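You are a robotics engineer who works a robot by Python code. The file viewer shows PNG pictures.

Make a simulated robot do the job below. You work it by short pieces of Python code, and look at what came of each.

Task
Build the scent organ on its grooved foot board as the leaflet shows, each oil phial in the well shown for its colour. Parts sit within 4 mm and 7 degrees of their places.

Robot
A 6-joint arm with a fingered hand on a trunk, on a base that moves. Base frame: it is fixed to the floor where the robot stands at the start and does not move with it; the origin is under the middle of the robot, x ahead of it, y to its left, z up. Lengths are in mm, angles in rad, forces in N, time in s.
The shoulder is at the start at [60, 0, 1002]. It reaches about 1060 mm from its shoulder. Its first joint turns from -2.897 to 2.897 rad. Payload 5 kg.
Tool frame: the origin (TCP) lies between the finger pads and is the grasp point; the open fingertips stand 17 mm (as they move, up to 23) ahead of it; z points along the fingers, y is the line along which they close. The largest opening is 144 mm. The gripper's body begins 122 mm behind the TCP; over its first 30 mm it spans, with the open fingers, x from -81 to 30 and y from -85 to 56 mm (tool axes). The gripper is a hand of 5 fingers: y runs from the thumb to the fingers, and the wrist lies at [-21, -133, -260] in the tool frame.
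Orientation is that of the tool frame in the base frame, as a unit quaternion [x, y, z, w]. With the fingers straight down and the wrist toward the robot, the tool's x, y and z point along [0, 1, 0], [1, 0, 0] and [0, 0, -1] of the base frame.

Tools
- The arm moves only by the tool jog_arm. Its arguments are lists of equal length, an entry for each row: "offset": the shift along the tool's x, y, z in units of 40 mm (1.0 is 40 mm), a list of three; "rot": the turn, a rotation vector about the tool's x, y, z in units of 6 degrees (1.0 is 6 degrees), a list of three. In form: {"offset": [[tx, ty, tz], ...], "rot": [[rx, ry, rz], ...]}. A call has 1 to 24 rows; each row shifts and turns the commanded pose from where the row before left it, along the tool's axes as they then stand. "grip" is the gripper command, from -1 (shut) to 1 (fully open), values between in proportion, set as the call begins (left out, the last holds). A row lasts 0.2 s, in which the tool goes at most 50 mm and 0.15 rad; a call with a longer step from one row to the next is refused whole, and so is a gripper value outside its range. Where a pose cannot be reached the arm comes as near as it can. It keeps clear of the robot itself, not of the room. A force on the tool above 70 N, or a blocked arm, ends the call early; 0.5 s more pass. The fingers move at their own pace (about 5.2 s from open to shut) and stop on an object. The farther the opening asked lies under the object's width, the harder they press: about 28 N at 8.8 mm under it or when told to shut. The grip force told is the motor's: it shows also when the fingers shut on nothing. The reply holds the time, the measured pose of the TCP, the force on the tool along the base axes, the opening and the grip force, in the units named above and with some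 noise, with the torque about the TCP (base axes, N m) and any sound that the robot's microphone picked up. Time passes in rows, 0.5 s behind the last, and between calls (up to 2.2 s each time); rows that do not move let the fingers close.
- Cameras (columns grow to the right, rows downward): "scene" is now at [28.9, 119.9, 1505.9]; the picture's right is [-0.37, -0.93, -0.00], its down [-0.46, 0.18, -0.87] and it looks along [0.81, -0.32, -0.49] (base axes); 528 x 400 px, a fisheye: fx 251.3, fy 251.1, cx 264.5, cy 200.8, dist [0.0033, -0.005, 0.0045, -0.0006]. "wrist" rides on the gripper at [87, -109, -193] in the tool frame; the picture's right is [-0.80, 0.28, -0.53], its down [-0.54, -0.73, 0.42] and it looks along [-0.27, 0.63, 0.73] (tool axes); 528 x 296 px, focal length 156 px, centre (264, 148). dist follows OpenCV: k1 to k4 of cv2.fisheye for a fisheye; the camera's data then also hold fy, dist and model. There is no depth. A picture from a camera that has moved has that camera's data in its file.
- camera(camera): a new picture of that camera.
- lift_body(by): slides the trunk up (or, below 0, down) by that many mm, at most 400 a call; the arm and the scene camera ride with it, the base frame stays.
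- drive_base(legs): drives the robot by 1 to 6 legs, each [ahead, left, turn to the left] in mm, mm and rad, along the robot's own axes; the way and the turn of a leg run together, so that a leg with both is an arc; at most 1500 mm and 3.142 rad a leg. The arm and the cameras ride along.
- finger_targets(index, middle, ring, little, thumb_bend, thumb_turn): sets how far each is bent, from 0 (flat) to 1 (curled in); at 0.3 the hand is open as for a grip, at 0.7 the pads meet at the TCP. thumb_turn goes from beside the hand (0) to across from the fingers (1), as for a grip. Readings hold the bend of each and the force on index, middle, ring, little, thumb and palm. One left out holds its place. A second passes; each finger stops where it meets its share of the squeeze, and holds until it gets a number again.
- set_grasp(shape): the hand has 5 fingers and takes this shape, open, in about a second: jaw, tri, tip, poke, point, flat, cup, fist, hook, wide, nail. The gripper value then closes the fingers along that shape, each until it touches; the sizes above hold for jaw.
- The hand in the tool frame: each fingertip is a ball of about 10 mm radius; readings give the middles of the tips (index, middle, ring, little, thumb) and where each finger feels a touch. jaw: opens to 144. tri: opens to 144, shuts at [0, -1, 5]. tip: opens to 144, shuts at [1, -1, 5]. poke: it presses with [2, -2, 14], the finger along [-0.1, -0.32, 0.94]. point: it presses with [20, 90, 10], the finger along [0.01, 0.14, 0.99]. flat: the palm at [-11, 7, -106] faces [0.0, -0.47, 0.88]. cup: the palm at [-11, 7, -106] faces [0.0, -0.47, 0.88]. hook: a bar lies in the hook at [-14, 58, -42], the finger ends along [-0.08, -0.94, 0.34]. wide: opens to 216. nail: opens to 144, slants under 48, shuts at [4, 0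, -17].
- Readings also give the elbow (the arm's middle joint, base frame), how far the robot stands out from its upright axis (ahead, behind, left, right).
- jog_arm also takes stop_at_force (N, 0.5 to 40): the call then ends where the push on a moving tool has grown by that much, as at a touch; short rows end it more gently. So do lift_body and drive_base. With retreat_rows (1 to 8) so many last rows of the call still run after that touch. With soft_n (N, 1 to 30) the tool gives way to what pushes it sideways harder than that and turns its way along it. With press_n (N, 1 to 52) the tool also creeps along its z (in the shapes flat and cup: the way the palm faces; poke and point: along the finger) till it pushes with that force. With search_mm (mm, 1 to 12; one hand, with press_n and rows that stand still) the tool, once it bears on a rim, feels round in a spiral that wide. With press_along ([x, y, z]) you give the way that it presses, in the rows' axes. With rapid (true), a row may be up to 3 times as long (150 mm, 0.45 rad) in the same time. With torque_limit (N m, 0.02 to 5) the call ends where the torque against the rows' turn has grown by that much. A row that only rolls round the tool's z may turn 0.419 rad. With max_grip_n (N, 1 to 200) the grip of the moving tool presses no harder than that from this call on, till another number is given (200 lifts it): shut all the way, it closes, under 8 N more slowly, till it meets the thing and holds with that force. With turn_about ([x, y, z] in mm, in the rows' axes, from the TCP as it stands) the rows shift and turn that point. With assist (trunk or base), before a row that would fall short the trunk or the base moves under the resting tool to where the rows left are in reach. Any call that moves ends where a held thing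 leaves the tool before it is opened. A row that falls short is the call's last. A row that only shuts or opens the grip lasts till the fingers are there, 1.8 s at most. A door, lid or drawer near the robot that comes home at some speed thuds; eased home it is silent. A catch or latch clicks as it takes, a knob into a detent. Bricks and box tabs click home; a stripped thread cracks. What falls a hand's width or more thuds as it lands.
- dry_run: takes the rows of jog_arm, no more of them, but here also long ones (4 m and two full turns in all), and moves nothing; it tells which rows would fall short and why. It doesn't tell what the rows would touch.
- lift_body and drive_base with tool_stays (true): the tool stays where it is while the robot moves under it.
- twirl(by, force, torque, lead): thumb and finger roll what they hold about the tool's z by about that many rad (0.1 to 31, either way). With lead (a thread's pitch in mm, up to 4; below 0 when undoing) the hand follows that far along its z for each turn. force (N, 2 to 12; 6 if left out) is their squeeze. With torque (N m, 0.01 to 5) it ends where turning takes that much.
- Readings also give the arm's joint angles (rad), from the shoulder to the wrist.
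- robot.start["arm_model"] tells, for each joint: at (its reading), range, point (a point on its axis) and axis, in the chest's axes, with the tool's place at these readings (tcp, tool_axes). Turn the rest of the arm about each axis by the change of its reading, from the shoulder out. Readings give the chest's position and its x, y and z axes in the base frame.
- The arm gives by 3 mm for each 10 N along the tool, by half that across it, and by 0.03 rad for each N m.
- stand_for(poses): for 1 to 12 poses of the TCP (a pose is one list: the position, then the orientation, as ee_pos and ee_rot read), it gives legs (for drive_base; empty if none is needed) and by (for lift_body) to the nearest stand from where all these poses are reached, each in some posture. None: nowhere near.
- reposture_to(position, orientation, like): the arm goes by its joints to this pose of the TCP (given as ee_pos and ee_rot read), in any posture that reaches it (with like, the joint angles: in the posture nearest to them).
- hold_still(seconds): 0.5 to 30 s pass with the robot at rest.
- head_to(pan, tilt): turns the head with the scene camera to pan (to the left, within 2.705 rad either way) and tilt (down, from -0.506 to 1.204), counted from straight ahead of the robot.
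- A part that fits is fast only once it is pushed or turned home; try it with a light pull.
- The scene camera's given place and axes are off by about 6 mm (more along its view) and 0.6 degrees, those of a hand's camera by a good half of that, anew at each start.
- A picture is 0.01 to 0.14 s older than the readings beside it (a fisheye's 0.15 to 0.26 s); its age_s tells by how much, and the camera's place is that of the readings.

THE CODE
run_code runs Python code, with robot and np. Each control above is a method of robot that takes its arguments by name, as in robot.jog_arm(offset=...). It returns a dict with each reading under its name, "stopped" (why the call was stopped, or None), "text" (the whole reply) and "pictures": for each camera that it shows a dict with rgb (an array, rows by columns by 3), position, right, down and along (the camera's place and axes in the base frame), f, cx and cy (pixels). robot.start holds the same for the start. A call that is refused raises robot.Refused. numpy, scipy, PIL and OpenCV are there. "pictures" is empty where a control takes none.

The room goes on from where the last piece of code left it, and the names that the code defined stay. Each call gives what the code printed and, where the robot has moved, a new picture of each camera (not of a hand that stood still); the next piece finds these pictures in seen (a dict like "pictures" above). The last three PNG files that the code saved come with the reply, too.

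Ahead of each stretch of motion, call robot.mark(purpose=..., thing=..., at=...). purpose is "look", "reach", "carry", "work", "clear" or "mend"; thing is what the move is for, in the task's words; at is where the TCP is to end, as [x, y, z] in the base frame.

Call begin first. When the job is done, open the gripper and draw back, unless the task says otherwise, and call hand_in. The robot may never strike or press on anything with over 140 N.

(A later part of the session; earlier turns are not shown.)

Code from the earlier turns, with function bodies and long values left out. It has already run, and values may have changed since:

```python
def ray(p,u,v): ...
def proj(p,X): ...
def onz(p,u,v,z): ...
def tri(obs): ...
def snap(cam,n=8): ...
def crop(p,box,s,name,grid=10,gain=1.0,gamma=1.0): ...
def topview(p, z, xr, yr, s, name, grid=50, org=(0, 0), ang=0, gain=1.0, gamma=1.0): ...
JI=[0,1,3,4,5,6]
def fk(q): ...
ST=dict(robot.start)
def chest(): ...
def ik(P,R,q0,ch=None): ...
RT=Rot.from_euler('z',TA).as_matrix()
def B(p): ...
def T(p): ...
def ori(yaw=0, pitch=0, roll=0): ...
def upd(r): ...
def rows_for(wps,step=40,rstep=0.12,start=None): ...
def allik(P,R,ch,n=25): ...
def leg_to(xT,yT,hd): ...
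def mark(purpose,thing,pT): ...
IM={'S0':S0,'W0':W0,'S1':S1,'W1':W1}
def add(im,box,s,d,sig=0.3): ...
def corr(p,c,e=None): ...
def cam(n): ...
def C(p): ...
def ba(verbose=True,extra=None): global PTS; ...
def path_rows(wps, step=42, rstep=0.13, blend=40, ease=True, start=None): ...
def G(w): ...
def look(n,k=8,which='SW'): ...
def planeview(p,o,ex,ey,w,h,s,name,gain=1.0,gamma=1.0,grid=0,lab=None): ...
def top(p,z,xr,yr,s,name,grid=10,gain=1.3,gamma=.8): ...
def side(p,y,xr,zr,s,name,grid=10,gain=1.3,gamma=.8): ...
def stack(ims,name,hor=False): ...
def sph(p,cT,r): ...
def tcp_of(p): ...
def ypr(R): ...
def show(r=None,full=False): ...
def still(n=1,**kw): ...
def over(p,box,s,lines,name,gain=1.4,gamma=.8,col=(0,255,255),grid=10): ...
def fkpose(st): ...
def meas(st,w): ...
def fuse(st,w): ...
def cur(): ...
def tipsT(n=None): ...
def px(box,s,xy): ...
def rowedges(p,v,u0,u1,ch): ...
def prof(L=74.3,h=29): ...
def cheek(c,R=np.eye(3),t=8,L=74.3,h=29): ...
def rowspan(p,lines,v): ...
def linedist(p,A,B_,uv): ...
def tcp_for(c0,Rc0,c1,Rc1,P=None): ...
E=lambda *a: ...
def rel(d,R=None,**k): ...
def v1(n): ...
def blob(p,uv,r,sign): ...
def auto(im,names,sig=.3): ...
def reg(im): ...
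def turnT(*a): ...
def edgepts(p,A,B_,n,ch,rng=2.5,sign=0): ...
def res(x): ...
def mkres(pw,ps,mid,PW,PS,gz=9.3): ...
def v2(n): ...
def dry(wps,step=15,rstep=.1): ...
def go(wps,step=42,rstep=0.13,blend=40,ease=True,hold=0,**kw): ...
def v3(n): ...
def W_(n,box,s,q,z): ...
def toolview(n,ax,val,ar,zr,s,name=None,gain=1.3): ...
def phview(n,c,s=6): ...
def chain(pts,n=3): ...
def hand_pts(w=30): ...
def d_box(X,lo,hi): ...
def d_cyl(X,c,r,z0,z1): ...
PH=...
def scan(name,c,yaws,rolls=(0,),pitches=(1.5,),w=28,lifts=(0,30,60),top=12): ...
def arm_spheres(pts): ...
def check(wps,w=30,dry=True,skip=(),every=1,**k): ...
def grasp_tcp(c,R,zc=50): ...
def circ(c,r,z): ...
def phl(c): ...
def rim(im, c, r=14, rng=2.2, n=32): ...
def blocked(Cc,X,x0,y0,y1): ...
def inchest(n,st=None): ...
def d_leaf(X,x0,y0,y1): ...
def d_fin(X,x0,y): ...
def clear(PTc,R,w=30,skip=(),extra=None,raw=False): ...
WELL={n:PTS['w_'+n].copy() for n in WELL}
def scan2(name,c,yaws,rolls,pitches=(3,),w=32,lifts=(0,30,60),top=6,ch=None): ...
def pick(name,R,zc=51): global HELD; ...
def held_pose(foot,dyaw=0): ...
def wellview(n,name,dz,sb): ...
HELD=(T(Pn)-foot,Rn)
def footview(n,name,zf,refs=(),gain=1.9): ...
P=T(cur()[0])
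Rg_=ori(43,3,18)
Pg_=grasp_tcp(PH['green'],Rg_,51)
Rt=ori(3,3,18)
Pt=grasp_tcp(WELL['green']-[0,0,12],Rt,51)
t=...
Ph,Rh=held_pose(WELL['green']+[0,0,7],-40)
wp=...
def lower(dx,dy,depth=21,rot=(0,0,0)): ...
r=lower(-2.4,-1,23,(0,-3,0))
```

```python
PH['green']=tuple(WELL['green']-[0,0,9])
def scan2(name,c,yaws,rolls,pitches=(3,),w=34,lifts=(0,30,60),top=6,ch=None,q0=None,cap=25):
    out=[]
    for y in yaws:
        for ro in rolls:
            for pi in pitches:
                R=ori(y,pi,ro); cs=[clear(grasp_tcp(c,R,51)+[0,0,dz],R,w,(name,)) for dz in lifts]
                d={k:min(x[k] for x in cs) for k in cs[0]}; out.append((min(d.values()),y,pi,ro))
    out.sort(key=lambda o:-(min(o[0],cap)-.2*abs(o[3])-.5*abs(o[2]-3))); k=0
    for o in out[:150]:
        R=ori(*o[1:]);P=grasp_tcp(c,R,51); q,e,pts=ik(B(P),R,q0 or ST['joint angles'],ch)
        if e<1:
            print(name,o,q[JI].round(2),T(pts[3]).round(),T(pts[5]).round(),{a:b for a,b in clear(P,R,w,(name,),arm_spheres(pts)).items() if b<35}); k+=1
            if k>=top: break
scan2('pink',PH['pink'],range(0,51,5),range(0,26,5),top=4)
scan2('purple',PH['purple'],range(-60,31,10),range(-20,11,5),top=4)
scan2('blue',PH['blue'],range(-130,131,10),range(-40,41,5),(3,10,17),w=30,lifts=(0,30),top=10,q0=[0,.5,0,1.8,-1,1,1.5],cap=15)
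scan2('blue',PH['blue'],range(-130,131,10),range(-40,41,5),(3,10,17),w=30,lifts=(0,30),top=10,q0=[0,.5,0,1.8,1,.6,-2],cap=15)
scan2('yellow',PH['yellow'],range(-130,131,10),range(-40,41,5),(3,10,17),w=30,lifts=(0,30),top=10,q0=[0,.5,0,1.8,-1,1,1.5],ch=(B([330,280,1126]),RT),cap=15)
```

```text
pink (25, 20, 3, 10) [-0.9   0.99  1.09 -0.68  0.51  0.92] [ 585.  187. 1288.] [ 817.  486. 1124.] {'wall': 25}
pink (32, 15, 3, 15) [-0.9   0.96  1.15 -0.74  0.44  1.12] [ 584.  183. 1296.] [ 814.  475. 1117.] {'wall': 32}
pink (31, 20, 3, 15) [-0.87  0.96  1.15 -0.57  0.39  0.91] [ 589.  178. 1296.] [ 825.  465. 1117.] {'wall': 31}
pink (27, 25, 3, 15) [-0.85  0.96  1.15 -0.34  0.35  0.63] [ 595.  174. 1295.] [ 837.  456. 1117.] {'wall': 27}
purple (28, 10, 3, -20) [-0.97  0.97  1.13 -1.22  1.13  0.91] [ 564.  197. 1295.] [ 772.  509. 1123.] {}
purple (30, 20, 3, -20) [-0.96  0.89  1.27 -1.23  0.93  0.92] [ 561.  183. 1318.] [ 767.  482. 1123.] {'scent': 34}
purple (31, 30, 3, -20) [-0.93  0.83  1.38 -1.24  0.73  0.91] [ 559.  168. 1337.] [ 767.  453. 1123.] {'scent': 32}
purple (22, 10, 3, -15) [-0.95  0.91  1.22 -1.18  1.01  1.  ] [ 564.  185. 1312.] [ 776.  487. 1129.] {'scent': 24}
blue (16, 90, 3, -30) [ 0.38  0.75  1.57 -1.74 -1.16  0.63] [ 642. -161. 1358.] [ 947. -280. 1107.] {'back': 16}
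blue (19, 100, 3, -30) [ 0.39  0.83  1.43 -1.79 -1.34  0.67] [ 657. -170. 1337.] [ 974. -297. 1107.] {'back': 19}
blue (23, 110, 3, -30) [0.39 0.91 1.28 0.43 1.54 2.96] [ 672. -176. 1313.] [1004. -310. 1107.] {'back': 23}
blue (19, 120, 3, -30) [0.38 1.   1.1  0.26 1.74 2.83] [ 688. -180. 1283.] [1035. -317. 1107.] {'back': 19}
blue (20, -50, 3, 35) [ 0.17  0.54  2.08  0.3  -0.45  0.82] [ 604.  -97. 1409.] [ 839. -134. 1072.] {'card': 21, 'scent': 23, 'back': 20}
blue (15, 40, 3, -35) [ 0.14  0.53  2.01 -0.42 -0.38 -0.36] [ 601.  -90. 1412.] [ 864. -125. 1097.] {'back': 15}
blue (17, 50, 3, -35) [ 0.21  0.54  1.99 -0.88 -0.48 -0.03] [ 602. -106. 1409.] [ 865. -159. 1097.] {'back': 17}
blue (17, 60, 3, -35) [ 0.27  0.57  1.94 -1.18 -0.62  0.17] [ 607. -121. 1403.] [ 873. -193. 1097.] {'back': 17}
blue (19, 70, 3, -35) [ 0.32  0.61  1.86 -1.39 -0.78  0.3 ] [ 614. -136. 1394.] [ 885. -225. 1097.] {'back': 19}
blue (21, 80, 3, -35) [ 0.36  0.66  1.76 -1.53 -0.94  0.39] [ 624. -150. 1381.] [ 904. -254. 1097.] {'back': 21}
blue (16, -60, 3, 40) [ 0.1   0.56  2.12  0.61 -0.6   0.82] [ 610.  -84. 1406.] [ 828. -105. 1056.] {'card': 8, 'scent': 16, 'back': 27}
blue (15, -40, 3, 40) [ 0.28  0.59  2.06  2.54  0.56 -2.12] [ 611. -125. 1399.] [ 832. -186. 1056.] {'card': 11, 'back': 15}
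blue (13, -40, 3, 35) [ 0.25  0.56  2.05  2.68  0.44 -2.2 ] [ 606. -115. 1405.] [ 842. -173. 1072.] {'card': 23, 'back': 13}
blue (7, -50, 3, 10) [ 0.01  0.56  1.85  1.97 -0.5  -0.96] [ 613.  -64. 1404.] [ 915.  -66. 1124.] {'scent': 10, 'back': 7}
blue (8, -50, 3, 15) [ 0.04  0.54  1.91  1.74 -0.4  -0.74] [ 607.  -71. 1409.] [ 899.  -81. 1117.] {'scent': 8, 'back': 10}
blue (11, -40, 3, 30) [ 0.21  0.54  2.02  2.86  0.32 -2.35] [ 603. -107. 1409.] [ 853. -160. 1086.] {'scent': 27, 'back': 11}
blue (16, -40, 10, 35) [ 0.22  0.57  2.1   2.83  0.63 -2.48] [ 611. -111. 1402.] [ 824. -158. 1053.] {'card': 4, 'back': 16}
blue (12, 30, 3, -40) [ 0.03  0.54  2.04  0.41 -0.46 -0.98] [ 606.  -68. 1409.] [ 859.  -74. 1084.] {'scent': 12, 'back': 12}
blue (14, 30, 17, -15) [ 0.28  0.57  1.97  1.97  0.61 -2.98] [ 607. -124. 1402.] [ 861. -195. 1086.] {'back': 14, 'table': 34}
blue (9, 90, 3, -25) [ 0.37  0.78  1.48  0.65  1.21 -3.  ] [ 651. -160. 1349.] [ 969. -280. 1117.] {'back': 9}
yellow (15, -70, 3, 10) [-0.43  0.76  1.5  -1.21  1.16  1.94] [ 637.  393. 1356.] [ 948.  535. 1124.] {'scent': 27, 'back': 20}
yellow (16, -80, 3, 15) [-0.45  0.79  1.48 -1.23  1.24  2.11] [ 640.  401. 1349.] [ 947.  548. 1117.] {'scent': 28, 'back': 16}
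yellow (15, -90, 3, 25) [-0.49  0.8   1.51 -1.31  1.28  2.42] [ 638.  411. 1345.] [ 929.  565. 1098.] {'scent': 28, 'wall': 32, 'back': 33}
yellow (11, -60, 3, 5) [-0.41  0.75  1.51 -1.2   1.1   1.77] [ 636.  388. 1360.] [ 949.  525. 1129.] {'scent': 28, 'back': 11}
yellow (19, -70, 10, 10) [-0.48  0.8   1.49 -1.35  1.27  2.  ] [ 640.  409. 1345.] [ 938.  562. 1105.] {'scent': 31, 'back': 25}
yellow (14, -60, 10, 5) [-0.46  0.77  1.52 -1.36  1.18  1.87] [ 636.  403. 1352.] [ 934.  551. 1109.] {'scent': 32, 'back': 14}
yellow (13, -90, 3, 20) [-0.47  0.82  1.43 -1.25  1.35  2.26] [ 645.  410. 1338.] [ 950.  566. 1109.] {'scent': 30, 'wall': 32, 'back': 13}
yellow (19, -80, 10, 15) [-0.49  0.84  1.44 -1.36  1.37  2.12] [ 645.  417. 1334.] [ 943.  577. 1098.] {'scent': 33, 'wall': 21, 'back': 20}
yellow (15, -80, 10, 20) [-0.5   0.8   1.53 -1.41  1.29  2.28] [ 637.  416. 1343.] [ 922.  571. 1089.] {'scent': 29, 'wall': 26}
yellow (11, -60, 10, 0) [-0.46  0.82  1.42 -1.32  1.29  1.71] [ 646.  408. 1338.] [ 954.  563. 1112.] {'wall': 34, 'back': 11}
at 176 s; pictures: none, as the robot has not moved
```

```python
mark('clear','green oil phial',[611,346,1000])
r=still(1,grip=G(35))
Rk=ori(19,3,13); Pk=grasp_tcp(PH['pink'],Rk,51);P=T(cur()[0])
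for y in(0,10,20):
    R=ori(y,3,13);Pq=grasp_tcp(WELL['pink']-[0,0,9],R,51);q,e,pts=ik(B(Pq),R,ST['joint angles']);print(y,q[JI].round(2),round(e,1),clear(Pq,R,34,('pink',)))
wp=[(P+[0,0,65],None),((700,450,1000),ori(9,3,15)),((900,590,975),Rk),(Pk+[0,0,32],Rk)]
check(wp,w=34,skip=('pink',),blend=45,every=2)
mark('reach','pink oil phial',Pk)
r=go(wp,blend=45);print(r['fingertips'])
look(51,12)
over(C(IM['W51']),(200,140,300,240),9,phl(PH['pink']),'a.png',gain=1.8)
```

```text
t 177.2 stop  T [610.5 346.1 927.6] ypr [ 3.   5.6 17.9] (ee [609.7 346.1 926.7] ) F [-0.   0.1 -0.2] tq [ 0.01  0.   -0.01] w 37.5 g 0.1 ff [0.0, 0.0, 0.1, 0.0, 0.0, 0.0]
0 [-1.1  -0.14  2.57 -1.43  0.64  2.09] 0.9 {'card': 89, 'scent': 161, 'wall': 316, 'back': 385, 'organ': 4, 'table': 117, 'ph': 17}
10 [-1.01 -0.16  2.57 -1.37  0.46  1.91] 8.4 {'card': 91, 'scent': 162, 'wall': 338, 'back': 386, 'organ': 4, 'table': 117, 'ph': 16}
20 [-0.91 -0.17  2.57 -1.22  0.25  1.65] 11.7 {'card': 89, 'scent': 163, 'wall': 354, 'back': 374, 'organ': 4, 'table': 117, 'ph': 16}
[611. 346. 948.] [-1.34 -0.02  2.52 -1.62  0.73  2.42] 0.0 elb [ 398.  -32. 1480.] wr [ 460.  238. 1174.] organ 27 ph 12
[633. 373. 994.] [-1.27 -0.06  2.4  -1.41  0.7   2.1 ] 0.0 elb [ 396.  -45. 1481.] wr [ 488.  264. 1224.]
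[686. 433. 998.] [-1.17  0.12  2.16 -1.26  0.61  1.86] 0.0 elb [ 422.   12. 1472.] wr [ 552.  323. 1235.]
[747. 483. 994.] [-1.07  0.3   1.93 -1.12  0.53  1.64] 0.0 elb [ 457.   61. 1452.] wr [ 620.  370. 1233.]
[812. 528. 986.] [-1.    0.48  1.68 -0.93  0.49  1.36] 0.0 elb [ 497.  104. 1421.] wr [ 691.  411. 1226.]
[877. 574. 977.] [-0.94  0.69  1.37 -0.7   0.52  1.  ] 0.0 elb [ 539.  143. 1374.] wr [ 763.  453. 1219.]
[923. 595. 929.] [-0.9   0.88  1.16 -0.61  0.51  0.89] 0.0 elb [ 574.  171. 1321.] wr [ 811.  473. 1170.] wall 33
[932. 598. 911.] [-0.89  0.93  1.12 -0.61  0.5   0.89] 0.0 elb [ 582.  176. 1307.] wr [ 820.  475. 1152.] wall 31
14 every row is in reach
t 181.2 stop  T [932.6 598.6 910.9] ypr [19.  3. 13.] (ee [932.8 598.5 911.1] ) F [-0.4 -0.6 -0.2] tq [ 0.03 -0.03  0.  ] w 37.7 g 0.0 ff [0.0, 0.0, 0.1, 0.0, 0.1, 0.0]
[[0.4, 28.1, 5.4], [-12.1, -6.1, -68.0], [-35.1, -10.1, -79.1], [-51.8, -12.5, -88.1], [0.0, -28.8, 3.4]]
at 181 s; pictures: scene, wrist, a.png
```

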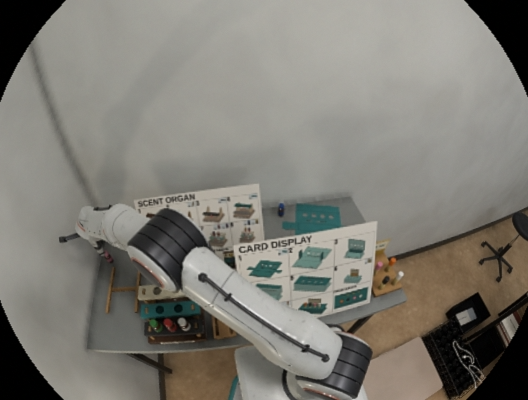

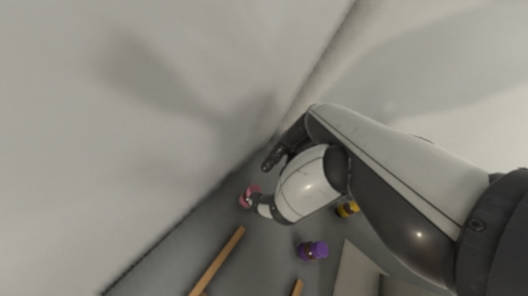

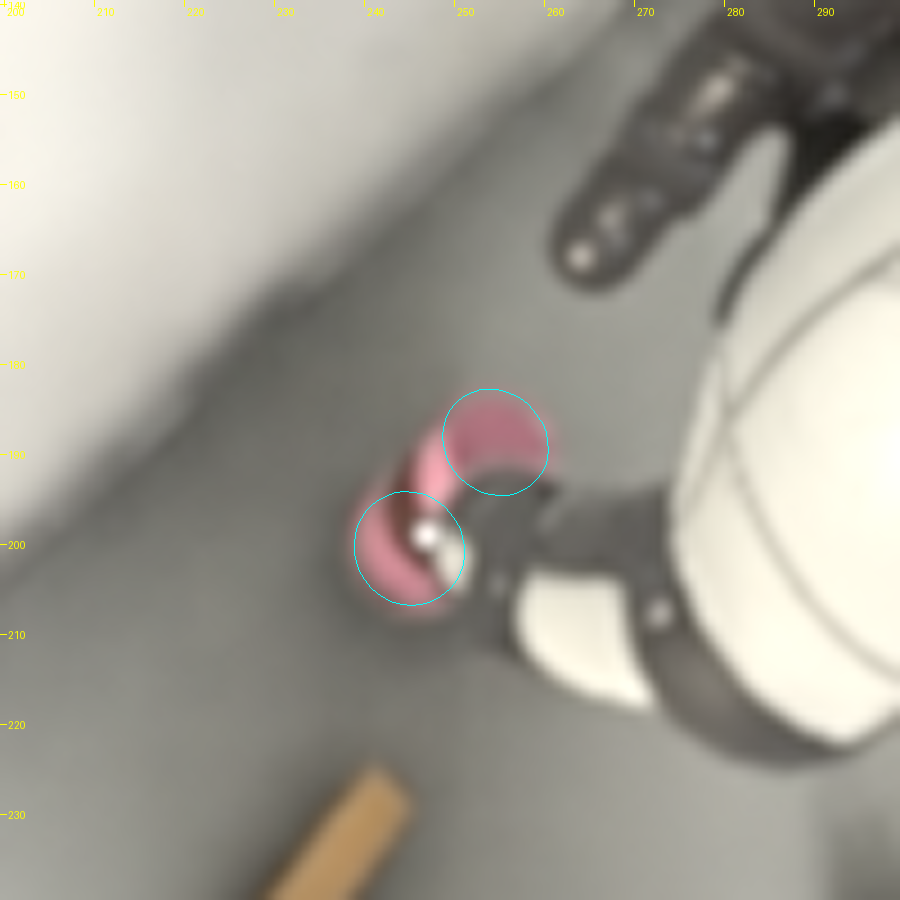

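```python
PH['pink']=(*W_('W51',(200,140),9,(498,444),882.3)[:2],823.5);print(PH['pink'])
Rt=ori(-15,3,13);Pt=grasp_tcp(WELL['pink']-[0,0,12],Rt,51);print(ik(B(Pt),Rt,ST['joint angles'])[:2],clear(Pt+[0,0,3],Rt,34,('pink',)))
t=dry([((915,585,1000),Rk),((780,430,1045),ori(0,3,13)),(Pt+[0,0,85],Rt),(Pt-[5,0,0],Rt)],step=50);print(t);assert t.startswith('every')
pick('pink',Rk)
mark('carry','pink oil phial into the middle right well',Pt)
Ph,Rh=held_pose(WELL['pink']+[0,0,7],-34)
wp=[(T(cur()[0])+[-5,-5,115],None),((790,440,1040),held_pose([0,0,0],-18)[1]),(Ph+[0,0,62],Rh),(Ph,Rh)]
check(wp,w=20,skip=('pink',),blend=40,every=3)
r=go(wp,blend=40);print(r['fingertips'][0],r['fingertips'][4])
wellview(52,'pink',7,None)
footview(52,'pink',T(cur()[0])[2]-HELD[0][2],['purple','yellow'],gain=1.5)
```

```text
(np.float64(931.2), np.float64(598.3), 823.5)
(array([-1.208, -0.053,  0.   ,  2.491, -1.357,  0.889,  2.192]), np.float64(3.1282075532800705e-13)) {'card': 92, 'scent': 162, 'wall': 285, 'back': 388, 'organ': 4, 'table': 117, 'ph': 20}
every row is in reach
t 183.2 stop  T [931.5 596.7 879.1] ypr [19.1  3.  13. ] (ee [931.  597.  878.5] ) F [ 0.8  0.2 -0.5] tq [ 0.02  0.   -0.02] w 37.0 g 0.0 ff [0.0, 0.0, 0.0, 0.1, 0.0, 0.0]
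t 185.6 stop  T [931.3 596.8 878.8] ypr [19.  3. 13.] (ee [930.8 597.2 878.4] ) F [-0.   0.  -0.1] tq [0.03 0.02 0.  ] w 13.5 g 7.9 ff [8.6, 0.0, 0.1, 0.0, 8.6, 0.0]
   touch [[0.6, 9.6, 4.3], None, None, None, [-1.9, -10.1, 5.1]]
[0.5, 16.4, 6.0] [-1.0, -18.7, 5.0]
[930. 596. 899.] [-0.89  0.93  1.15 -0.63  0.46  0.93] 0.0 elb [ 583.  178. 1307.] wr [ 818.  473. 1140.] wall 33
[910. 573. 998.] [-0.9   0.72  1.26 -0.63  0.59  0.88] 0.0 elb [ 553.  145. 1367.] wr [ 793.  455. 1239.]
[ 833.  488. 1025.] [-0.97  0.39  1.7  -0.95  0.64  1.35] 0.0 elb [ 488.   81. 1439.] wr [ 697.  392. 1267.]
[ 758.  398. 1038.] [-1.05  0.12  2.04 -1.13  0.78  1.64] 0.0 elb [ 431.    8. 1474.] wr [ 607.  326. 1280.]
[ 685.  303. 1035.] [-1.16 -0.15  2.33 -1.2   0.97  1.82] 0.0 elb [ 387.  -73. 1483.] wr [ 525.  256. 1276.]
[662. 273. 972.] [-1.21 -0.1   2.48 -1.31  0.92  2.11] 0.0 elb [ 393.  -58. 1483.] wr [ 501.  234. 1213.] organ 20 ph 35
16 every row is in reach
t 190.0 stop  T [662.8 272.2 971.1] ypr [-15.1   3.1  12.9] (ee [662.7 271.9 971.7] ) F [-0.9  0.4  0.2] tq [-0.05 -0.    0.01] w 13.6 g 8.0 ff [7.5, 0.0, 0.0, 0.0, 7.5, 0.0]
   touch [[-0.5, 10.3, 5.2], None, None, None, [-2.2, -10.6, 5.0]]
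[0.5, 16.4, 6.0] [-4.6, -19.1, 3.9]
reg [[-0.4 -2.3  0. ]
 [-0.8 -2.1  0. ]]
at 190 s; pictures: scene, wrist, a.png, b.png, c.png
```

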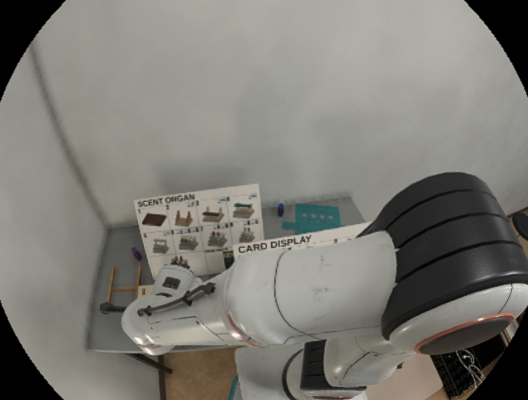

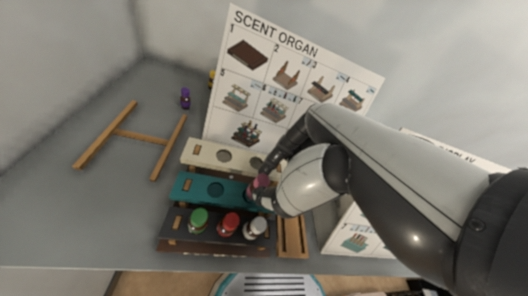

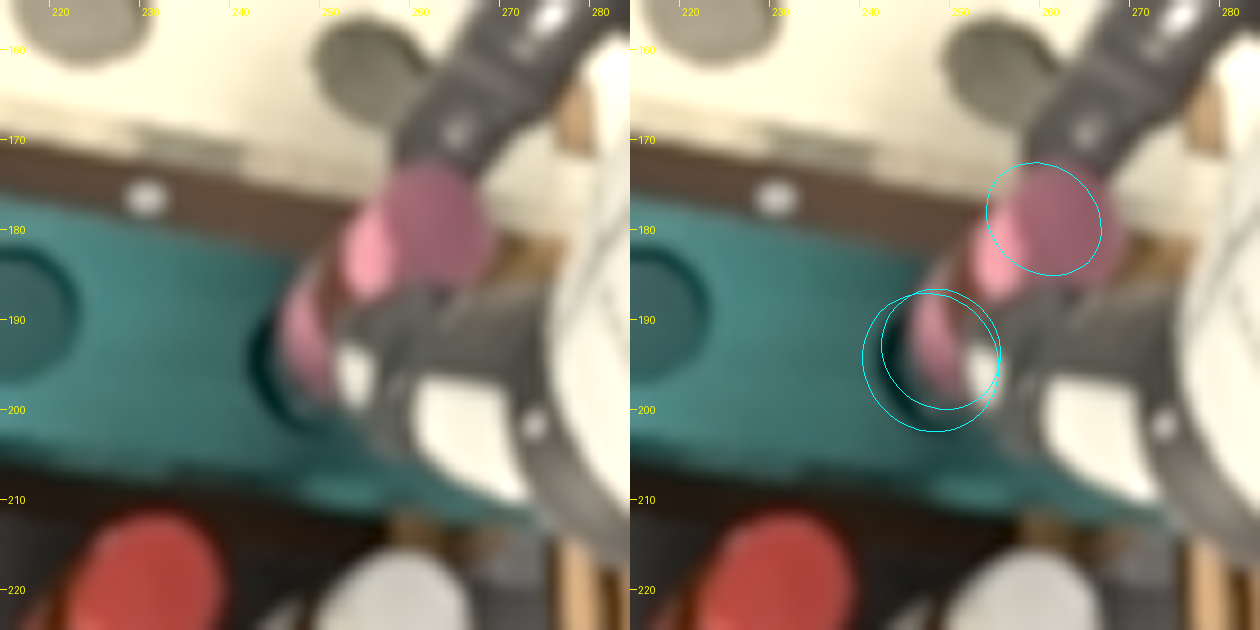

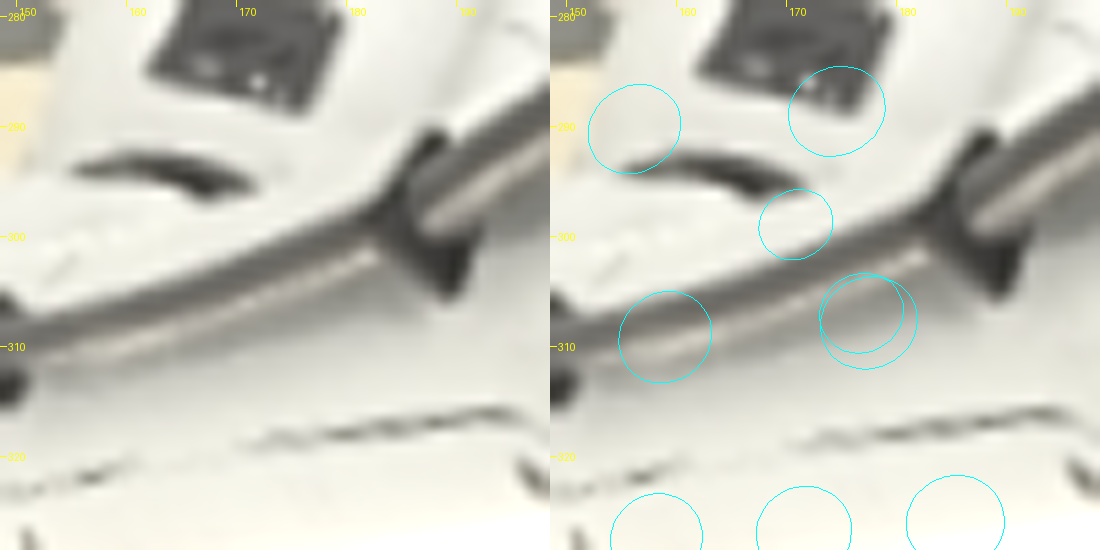

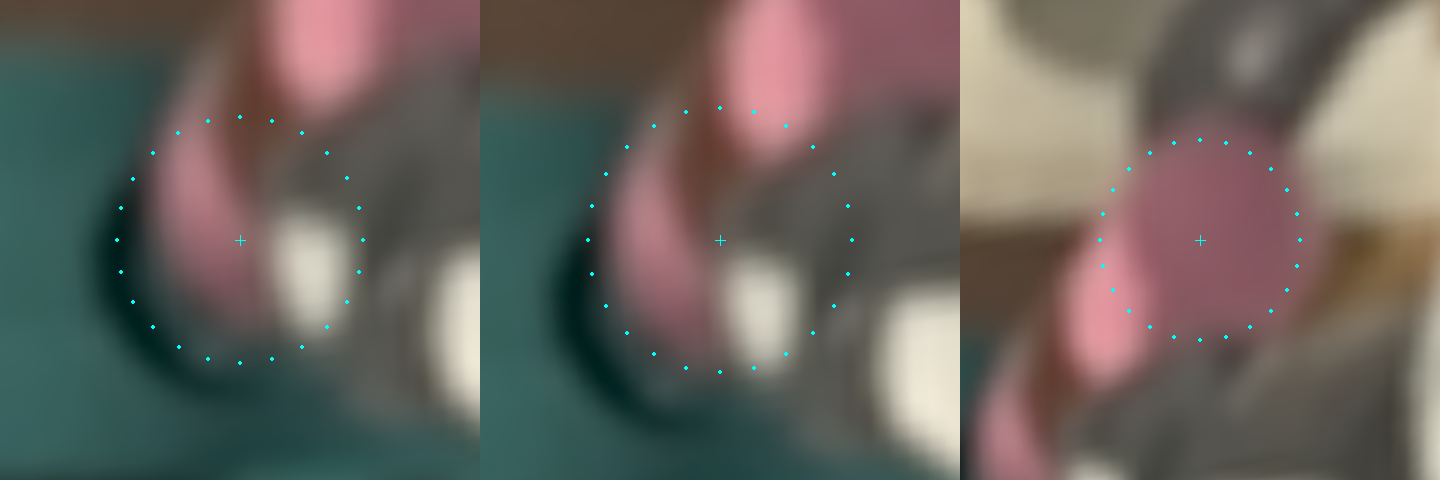

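```python
r=lower(-.8,2.2,21)
look(53,10)
over(C(IM['W53']),(200,150,290,240),8,phl(WELL['pink']-[0,0,9]),'a.png',gain=1.5)
```

```text
t 192.8 stop stopped in row 11: the force on the tool changed by as much as was asked; the commanded pose now lies on the row's line, as far along as the tool got T [661.2 275.2 956.8] ypr [-15.2   3.1  12.9] (ee [660.2 275.2 957.7] ) F [ 0.7  0.3 -0.2] tq [-0.   -0.07  0.01] w 13.7 g 7.4 ff [8.1, 0.0, 0.0, 0.0, 7.2, 0.0]
   touch [[0.0, 10.4, 4.7], None, None, None, [-2.7, -10.6, 4.3]]
foot z 901.5
at 193 s; pictures: scene, wrist, a.png
```

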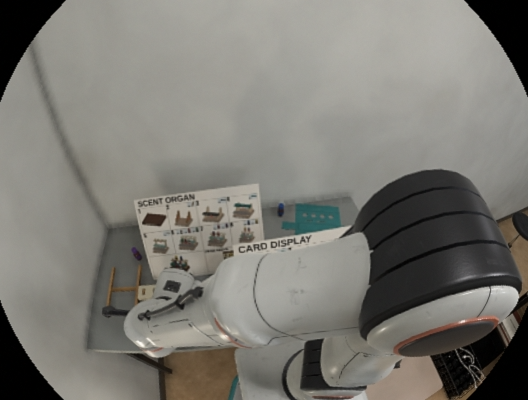

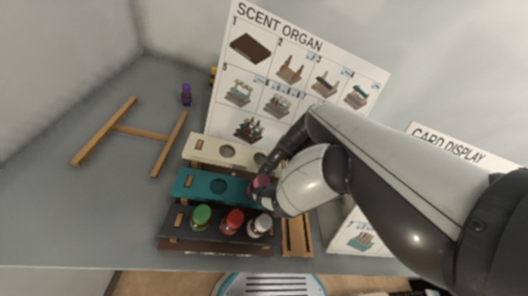

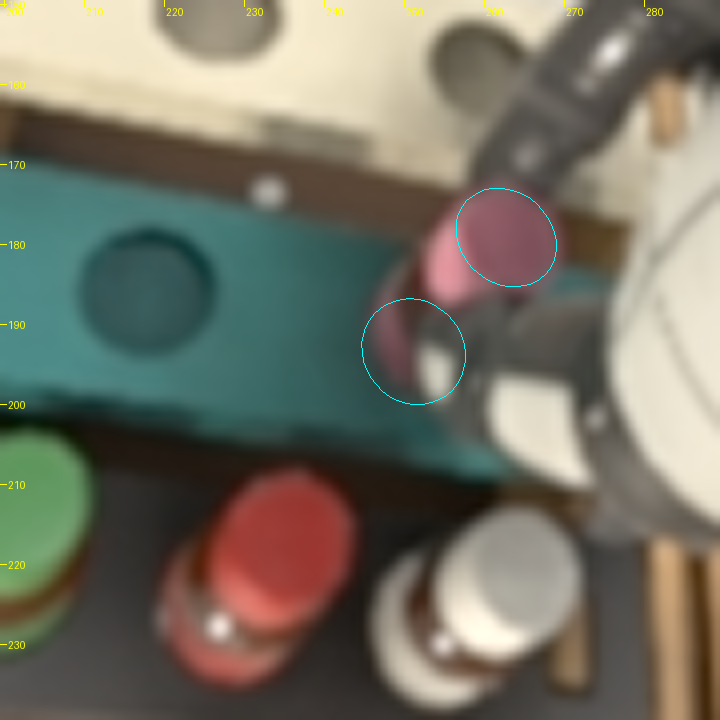

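```python
mark('clear','pink oil phial',[661,275,1015])
r=still(1,grip=G(35)); PH['pink']=tuple(WELL['pink']-[0,0,9])
Ru=ori(18,3,-18); Pu=grasp_tcp(PH['purple'],Ru,51);P=T(cur()[0])
wp=[(P+[0,0,60],None),((780,440,1010),ori(5,3,-5)),((905,478,975),Ru),(Pu+[0,0,32],Ru)]
check(wp,w=34,skip=('purple',),blend=40,every=2)
Rt=ori(18,3,-18);Pt=grasp_tcp(WELL['purple']-[0,0,12],Rt,51);print(ik(B(Pt),Rt,ST['joint angles'])[:2],clear(Pt+[0,0,3],Rt,34,('purple',)))
def minclear(wps,w,skip,**k):
    off,rot,poses=path_rows(wps,**k); q=np.array(ST['joint angles']); m={}
    for P,R in poses:
        q,e,pts=ik(P,R,q)
        for a,b in clear(T(P),R,w,skip,arm_spheres(pts)).items(): m[a]=min(m.get(a,999),b)
    print(m); return m
m=minclear(wp,34,('purple','pink'),blend=40); assert min(m.values())>=15
mark('reach','purple oil phial',Pu)
r=go(wp,blend=40);print(r['fingertips'])
look(54,12)
over(C(IM['W54']),(200,140,300,240),9,phl(PH['purple']),'a.png',gain=1.8)
```

```text
t 194.5 stop  T [660.9 275.3 956.7] ypr [-15.1   3.1  12.9] (ee [660.  275.2 957.6] ) F [ 0.2 -0.1  0. ] tq [ 0.01 -0.03  0.  ] w 34.5 g 0.0 ff [0.0, 0.0, 0.1, 0.1, 0.0, 0.0]
[661. 275. 976.] [-1.22 -0.1   2.46 -1.3   0.94  2.08] 0.0 elb [ 392.  -60. 1482.] wr [ 499.  237. 1217.] organ 24 ph 11
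[ 683.  306. 1015.] [-1.18 -0.07  2.31 -1.22  1.    1.81] 0.0 elb [ 396.  -51. 1482.] wr [ 524.  272. 1260.]
[ 728.  369. 1013.] [-1.14  0.15  2.04 -1.18  1.    1.55] 0.0 elb [ 429.   20. 1470.] wr [ 576.  345. 1262.]
[ 776.  429. 1009.] [-1.1   0.37  1.75 -1.13  1.04  1.26] 0.0 elb [ 464.   84. 1442.] wr [ 629.  416. 1262.]
[843. 459. 992.] [-1.04  0.57  1.5  -1.14  1.05  1.  ] 0.0 elb [ 502.  130. 1403.] wr [ 691.  460. 1243.]
[906. 474. 962.] [-0.99  0.75  1.28 -1.15  1.04  0.8 ] 0.0 elb [ 539.  164. 1357.] wr [ 748.  486. 1209.] scent 34
[928. 467. 911.] [-0.95  0.84  1.27 -1.18  0.95  0.88] 0.0 elb [ 557.  173. 1334.] wr [ 771.  479. 1158.] scent 29
13 every row is in reach
(array([-1.29 ,  0.203,  0.   ,  2.159, -1.309,  1.053,  1.326]), np.float64(3.317298347790141e-13)) {'card': 207, 'scent': 164, 'wall': 194, 'back': 393, 'organ': 4, 'table': 117, 'ph': 21}
{'card': 99, 'scent': 29, 'wall': 55, 'back': 128, 'organ': 24, 'table': 72, 'ph': 36}
t 198.2 stop  T [929.2 467.8 910.9] ypr [ 18.1   3.1 -18. ] (ee [929.  467.7 910.4] ) F [0.  0.2 1. ] tq [-0.01 -0.01  0.02] w 34.5 g 0.1 ff [0.1, 0.1, 0.1, 0.1, 0.0, 0.0]
[[-0.5, 28.0, 6.7], [-12.5, -5.7, -67.4], [-36.6, -9.9, -77.7], [-52.1, -11.9, -87.6], [-0.1, -28.7, 3.9]]
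at 198 s; pictures: scene, wrist, a.png
```

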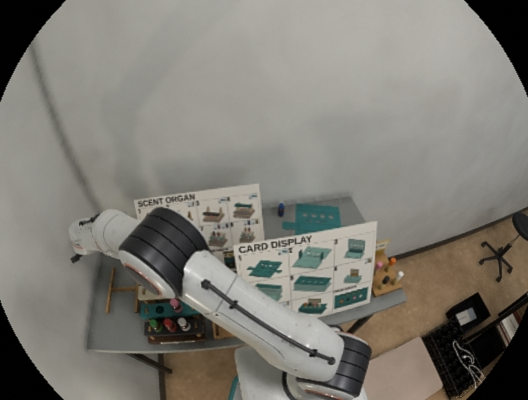

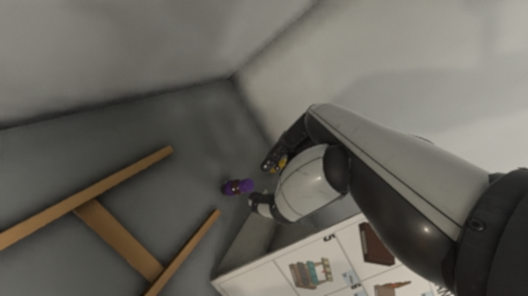

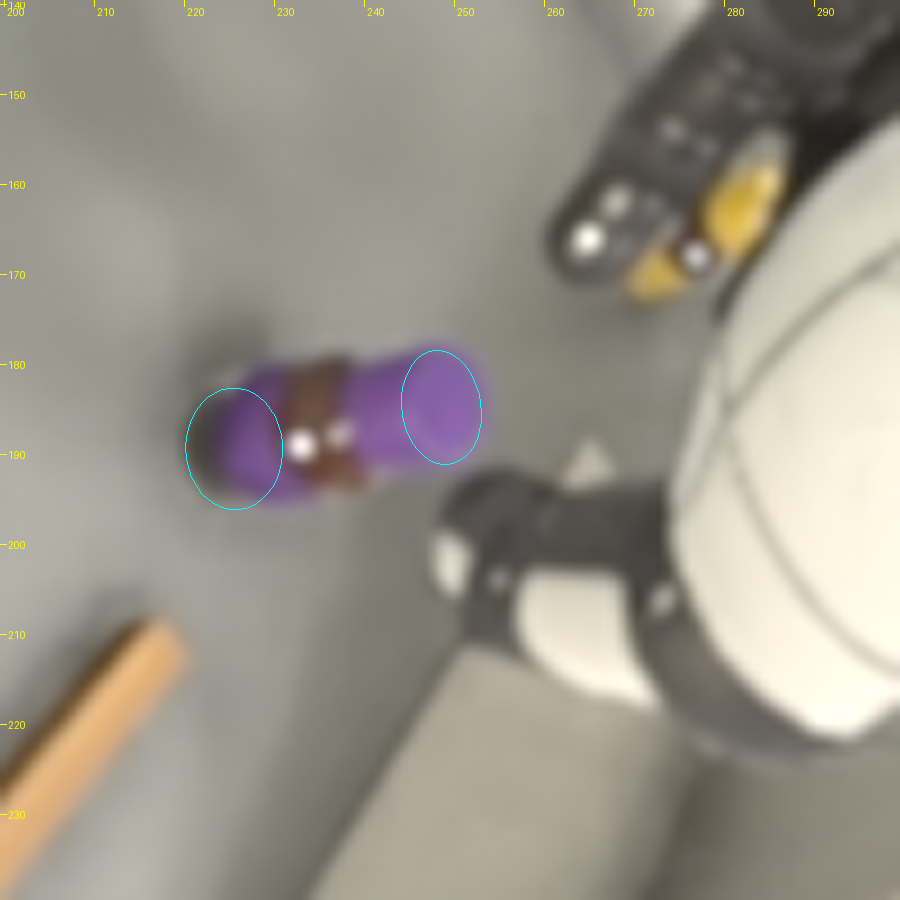

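```python
PH['purple']=(*W_('W54',(200,140),9,(445,403),882.5)[:2],823.5);print(PH['purple'])
pick('purple',Ru)
mark('carry','purple oil phial into the middle left well',Pt)
Ph,Rh=held_pose(WELL['purple']+[0,0,7],0)
wp=[(T(cur()[0])+[-4,8,80],None),((800,465,1030),None),(Ph+[0,0,62],Rh),(Ph,Rh)]
m=minclear(wp,20,('purple',),blend=40); assert min(m.values())>=12
r=go(wp,blend=40);print(r['fingertips'][0],r['fingertips'][4])
wellview(55,'purple',7,None)
footview(55,'purple',T(cur()[0])[2]-HELD[0][2],[],gain=1.8)
print([W_('W55',(0,0),1,np.array(blob(C(IM['W55']),proj(C(IM['W55']),B(q))[0],8,1))+.5,q[2]) for q in[(663.3,379.2,911),(613.5,378.9,881)]])
```

```text
(np.float64(929.3), np.float64(465.8), 823.5)
t 200.0 stop  T [928.5 465.8 878.6] ypr [ 18.1   3.1 -18. ] (ee [929.1 465.5 877.8] ) F [-0.7  0.7 -0.2] tq [-0.02 -0.   -0.02] w 34.5 g 0.0 ff [0.0, 0.0, 0.0, 0.1, 0.0, 0.0]
t 201.9 stop  T [928.3 466.  878.9] ypr [ 18.1   3.1 -18. ] (ee [928.9 465.9 878.2] ) F [0.1 0.  0.1] tq [-0.01 -0.02  0.  ] w 12.2 g 7.7 ff [8.3, 0.0, 0.0, 0.1, 8.3, 0.1]
   touch [[2.6, 8.6, 6.2], None, None, None, [2.3, -12.5, 3.8]]
[1.7, 14.9, 5.8] [0.2, -21.5, 4.5]
Traceback (most recent call last):
  File "code92", line 3, in <module>
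    pick('purple',Ru)
    ~~~~^^^^^^^^^^^^^
  File "code76", line 7, in pick
    assert 13<r['width']<24 and r['finger forces'][0]>3
           ^^^^^^^^^^^^^^^^^^^^^^^^^^^^^^^^^^^^^^^^^^^^
AssertionError
at 202 s; pictures: scene, wrist
```

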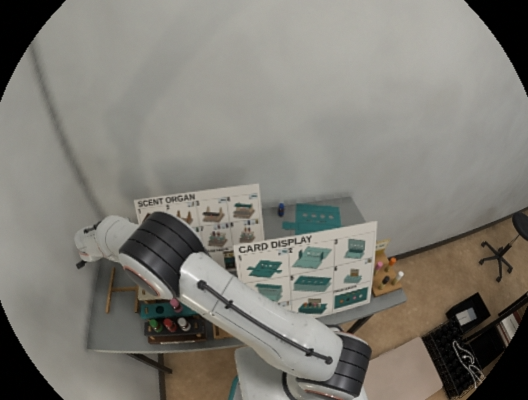

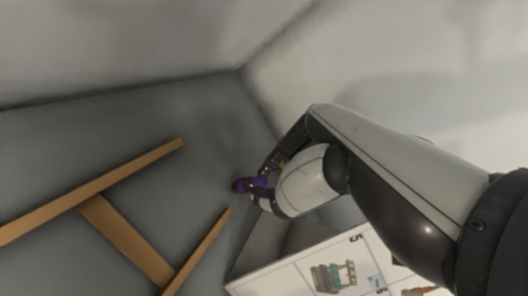

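```python
def set_held():
    global HELD
    P,R=cur(); t=ST['touch']; m=(np.array(t[0])+np.array(t[4]))/2; c=T(P+R@m); HELD=(T(P)-[c[0],c[1],823.5],R)
def pick(name,R,zc=51):
    Pt=grasp_tcp(PH[name],R,zc)
    r=go([(Pt,R)],step=5,ease=False,stop_at_force=2.5); assert not r['stopped']
    r=still(4,grip=-1,max_grip_n=8);print(r['fingertips'][0],r['fingertips'][4])
    assert 33<r['fingertips'][0][1]-r['fingertips'][4][1]<40 and r['finger forces'][0]>3
    set_held()
set_held()
mark('carry','purple oil phial into the middle left well',Pt)
Ph,Rh=held_pose(WELL['purple']+[0,0,7],0)
wp=[(T(cur()[0])+[-4,8,80],None),((800,465,1030),None),(Ph+[0,0,62],Rh),(Ph,Rh)]
m=minclear(wp,20,('purple',),blend=40); assert min(m.values())>=12
r=go(wp,blend=40);print(r['fingertips'][0],r['fingertips'][4])
wellview(55,'purple',7,None)
footview(55,'purple',T(cur()[0])[2]-HELD[0][2],[],gain=1.8)
top(C(IM['W55']),910,(630,700),(300,400),8,'b.png',gain=1.6)
```

```text
{'card': 206, 'scent': 31, 'wall': 57, 'back': 129, 'organ': 20, 'table': 60, 'ph': 35}
t 205.5 stop  T [666.  336.2 973.4] ypr [ 17.8   3.  -17.9] (ee [665.4 336.7 972.7] ) F [ 0.5  0.8 -0.8] tq [-0.01  0.02  0.  ] w 12.2 g 8.4 ff [8.3, 0.1, 0.1, 0.1, 8.4, 0.0]
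   touch [[2.6, 7.4, 5.5], None, None, None, [1.5, -12.2, 3.7]]
[1.7, 14.9, 5.8] [0.2, -21.5, 4.5]
at 206 s; pictures: scene, wrist, a.png, c.png, b.png
```

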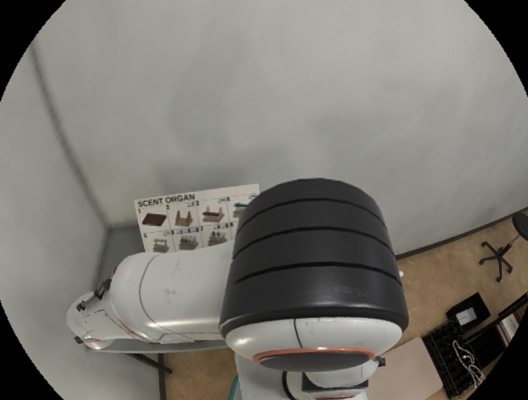

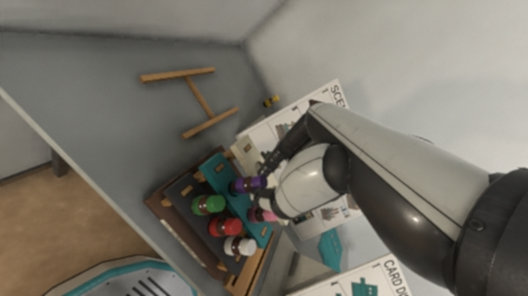

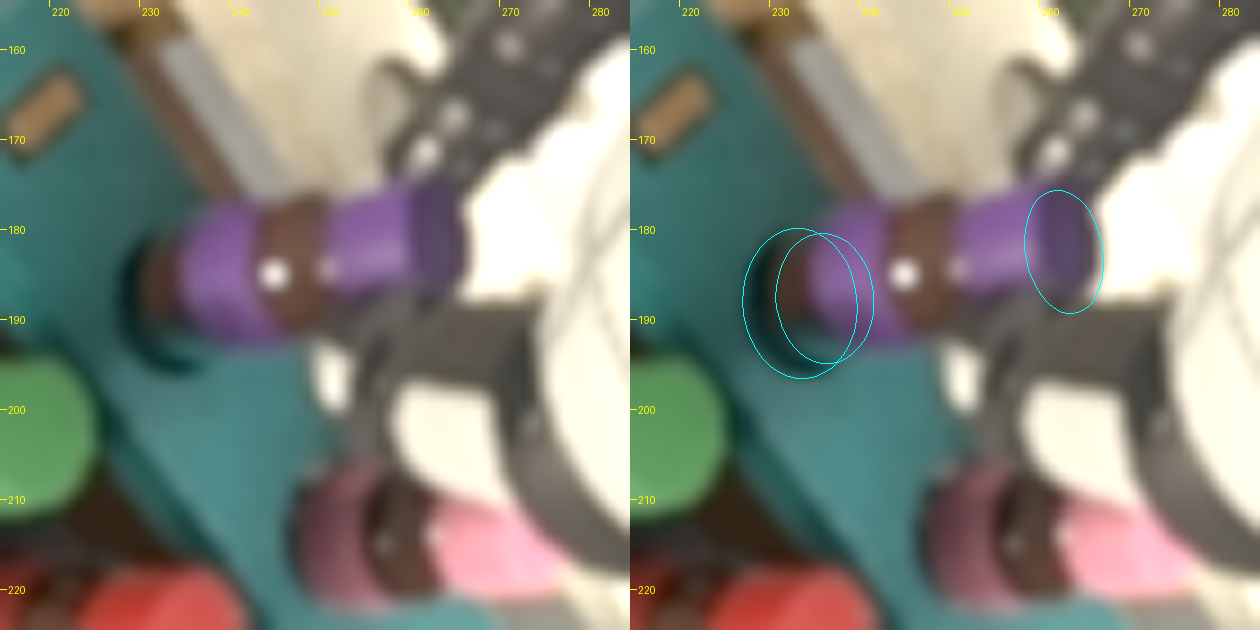

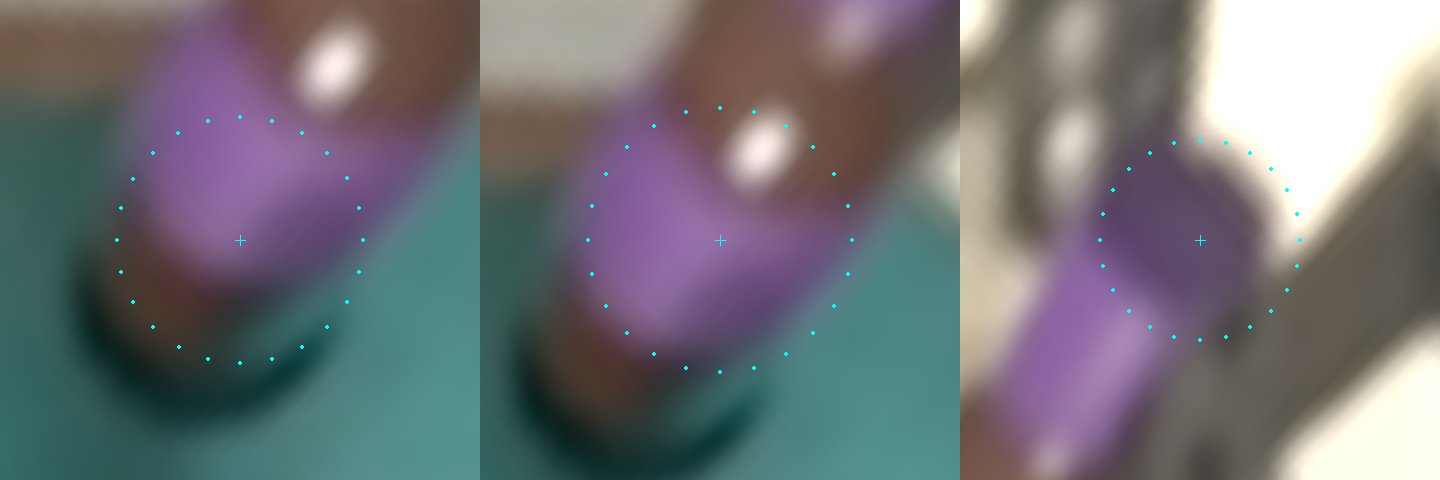

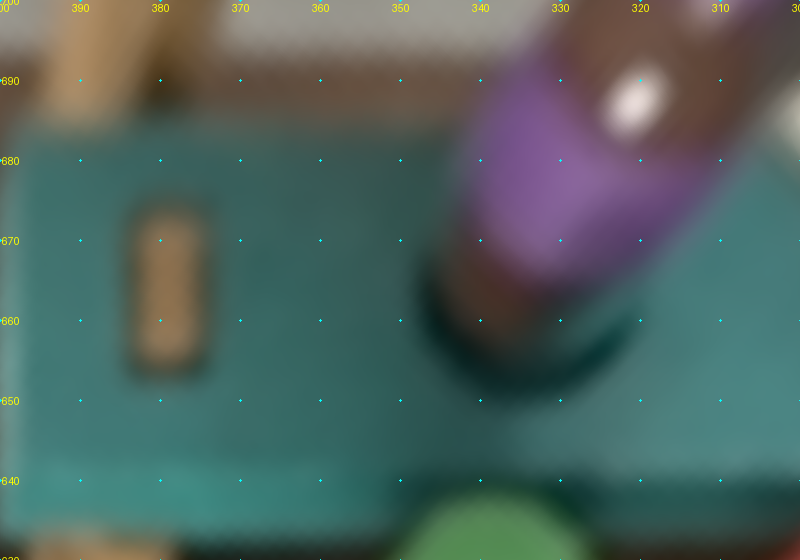

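```python
r=lower(-1.3,-1.8,23)
look(56,10)
over(C(IM['W56']),(200,150,290,240),8,phl(WELL['purple']-[0,0,9]),'a.png',gain=1.5)
```

```text
t 208.2 stop stopped in row 11: the force on the tool changed by as much as was asked; the commanded pose now lies on the row's line, as far along as the tool got T [663.  334.3 957.8] ypr [ 17.9   3.1 -18. ] (ee [661.9 333.9 956.8] ) F [ 0.2 -0.4 -0.9] tq [-0.02 -0.03 -0.04] w 12.2 g 8.1 ff [8.9, 0.1, 0.0, 0.0, 8.4, 0.0]
   touch [[2.5, 8.2, 5.8], None, None, None, [1.5, -12.6, 3.5]]
foot z 902.4
at 208 s; pictures: scene, wrist, a.png
```

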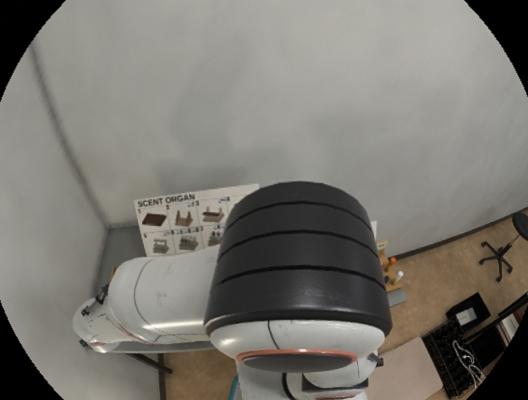

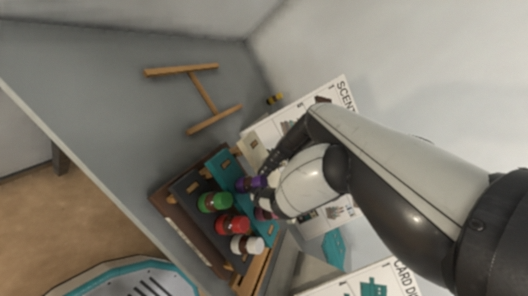

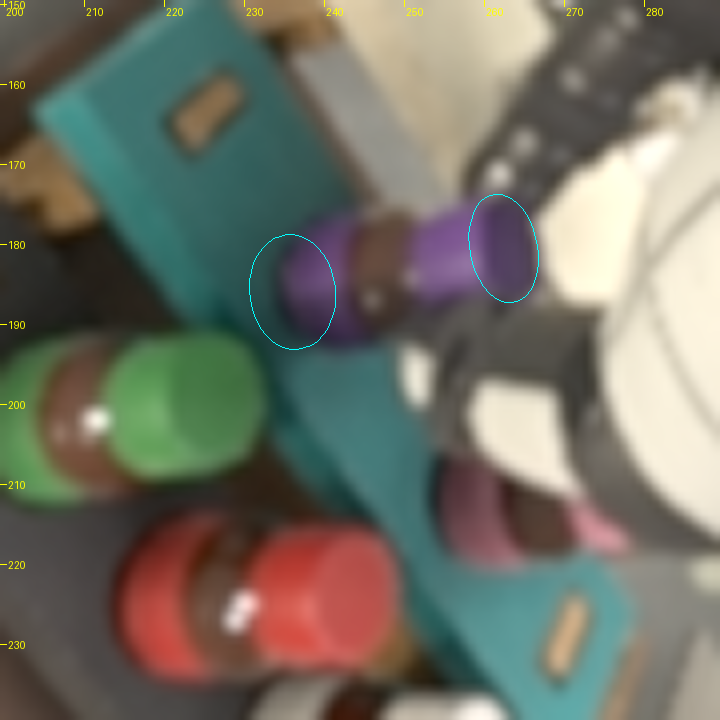

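```python
PH['purple']=tuple(WELL['purple']-[0,0,9])
out=[]
for y in list(range(-80,-29,5))+list(range(20,111,10)):
    for ro in (range(5,41,5) if y<0 else range(-40,-9,5)):
        for pi in(-3,3,8,12):
            R=ori(y,pi,ro);Pq=grasp_tcp(PH['blue'],R,51); c=clear(Pq,R,32,('blue',)); c2=clear(Pq+[0,0,35],R,32,('blue',)); m=min(*c.values(),*c2.values())
            if m<6: continue
            q,e,pts=ik(B(Pq),R,[.1,.55,0,1.9,-1.4,.6,2] if y<0 else [.3,.6,0,1.8,1,.7,-2.4])
            if e<1 and q[5]>.2 and abs(q[6])<2.92: out.append((m,y,pi,ro,q[JI].round(2),{a:b for a,b in c.items() if b<30}))
out.sort(key=lambda o:-o[0]+.5*abs(o[2]-3))
for o in out[:14]:print(o)
```

```text
(24, -65, -3, 25, array([ 0.04,  0.54,  1.94, -1.6 ,  0.41,  2.53]), {'scent': 24, 'back': 26})
(22, -60, -3, 25, array([ 0.08,  0.53,  1.95, -1.68,  0.33,  2.56]), {'scent': 25, 'back': 22})
(20, -70, -3, 30, array([ 0.03,  0.54,  1.98, -1.82,  0.46,  2.85]), {'scent': 20})
(19, -70, -3, 25, array([ 0.02,  0.55,  1.92, -1.53,  0.5 ,  2.51]), {'scent': 19})
(19, -65, -3, 20, array([ 0.03,  0.56,  1.87, -1.35,  0.49,  2.2 ]), {'scent': 19, 'back': 24})
(19, -60, -3, 20, array([ 0.05,  0.55,  1.89, -1.37,  0.4 ,  2.18]), {'scent': 26, 'back': 19})
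(18, -55, -3, 25, array([ 0.11,  0.53,  1.95, -1.79,  0.24,  2.62]), {'scent': 26, 'back': 18})
(16, -60, -3, 15, array([ 0.03,  0.57,  1.82, -1.2 ,  0.51,  1.91]), {'scent': 17, 'back': 16})
(15, -75, -3, 30, array([-0.  ,  0.55,  1.96, -1.71,  0.54,  2.8 ]), {'scent': 15})
(14, -55, -3, 20, array([ 0.08,  0.54,  1.9 , -1.39,  0.32,  2.15]), {'scent': 28, 'back': 14})
(11, -55, -3, 15, array([ 0.06,  0.56,  1.84, -1.19,  0.42,  1.86]), {'scent': 28, 'back': 11})
(8, -55, 3, 15, array([ 0.02,  0.56,  1.89, -1.55,  0.48,  2.19]), {'scent': 8, 'back': 14})
(8, -50, 3, 15, array([ 0.04,  0.55,  1.91, -1.62,  0.4 ,  2.22]), {'scent': 8, 'back': 10})
(7, -60, 3, 20, array([ 0.01,  0.55,  1.93, -1.7 ,  0.5 ,  2.46]), {'scent': 7, 'back': 21})
at 208 s; pictures: none, as the robot has not moved
```

```python
import inspect
P,R=cur()
print(T(P),ypr(R))
print(PH)
print(WELL)
print(HELD)
```

```text
[663.049 334.32  957.793] [ 17.851   3.08  -17.956]
{'white': (np.float64(612.9600687860815), np.float64(259.77102316056596), np.float64(870.1711311732679)), 'purple': (np.float64(663.2083203506057), np.float64(334.2891068720235), np.float64(900.6820202671337)), 'pink': (np.float64(663.0071714393179), np.float64(274.4738361671954), np.float64(900.4710810941076)), 'yellow': (1061, 420.6, 823.5), 'blue': (np.float64(1060.852657971602), np.float64(-134.81818482483575), 823.5), 'red': (np.float64(613.2335676610697), np.float64(303.9295922775811), np.float64(870.2996288503365)), 'green': (np.float64(613.6035896946707), np.float64(347.681101767562), np.float64(870.6416768219545))}
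{'green': array([613.604, 347.681, 879.642]), 'red': array([613.234, 303.93 , 879.3  ]), 'white': array([613.129, 260.057, 879.202]), 'purple': array([663.208, 334.289, 909.682]), 'pink': array([663.007, 274.474, 909.471]), 'yellow': array([713.808, 333.935, 940.103]), 'blue': array([714.14 , 274.271, 939.702])}
(array([ 1.812, -0.23 , 55.364]), array([[-0.046,  0.996,  0.072],
       [ 0.95 ,  0.066, -0.305],
       [-0.309,  0.054, -0.95 ]]))
at 208 s; pictures: none, as the robot has not moved
```

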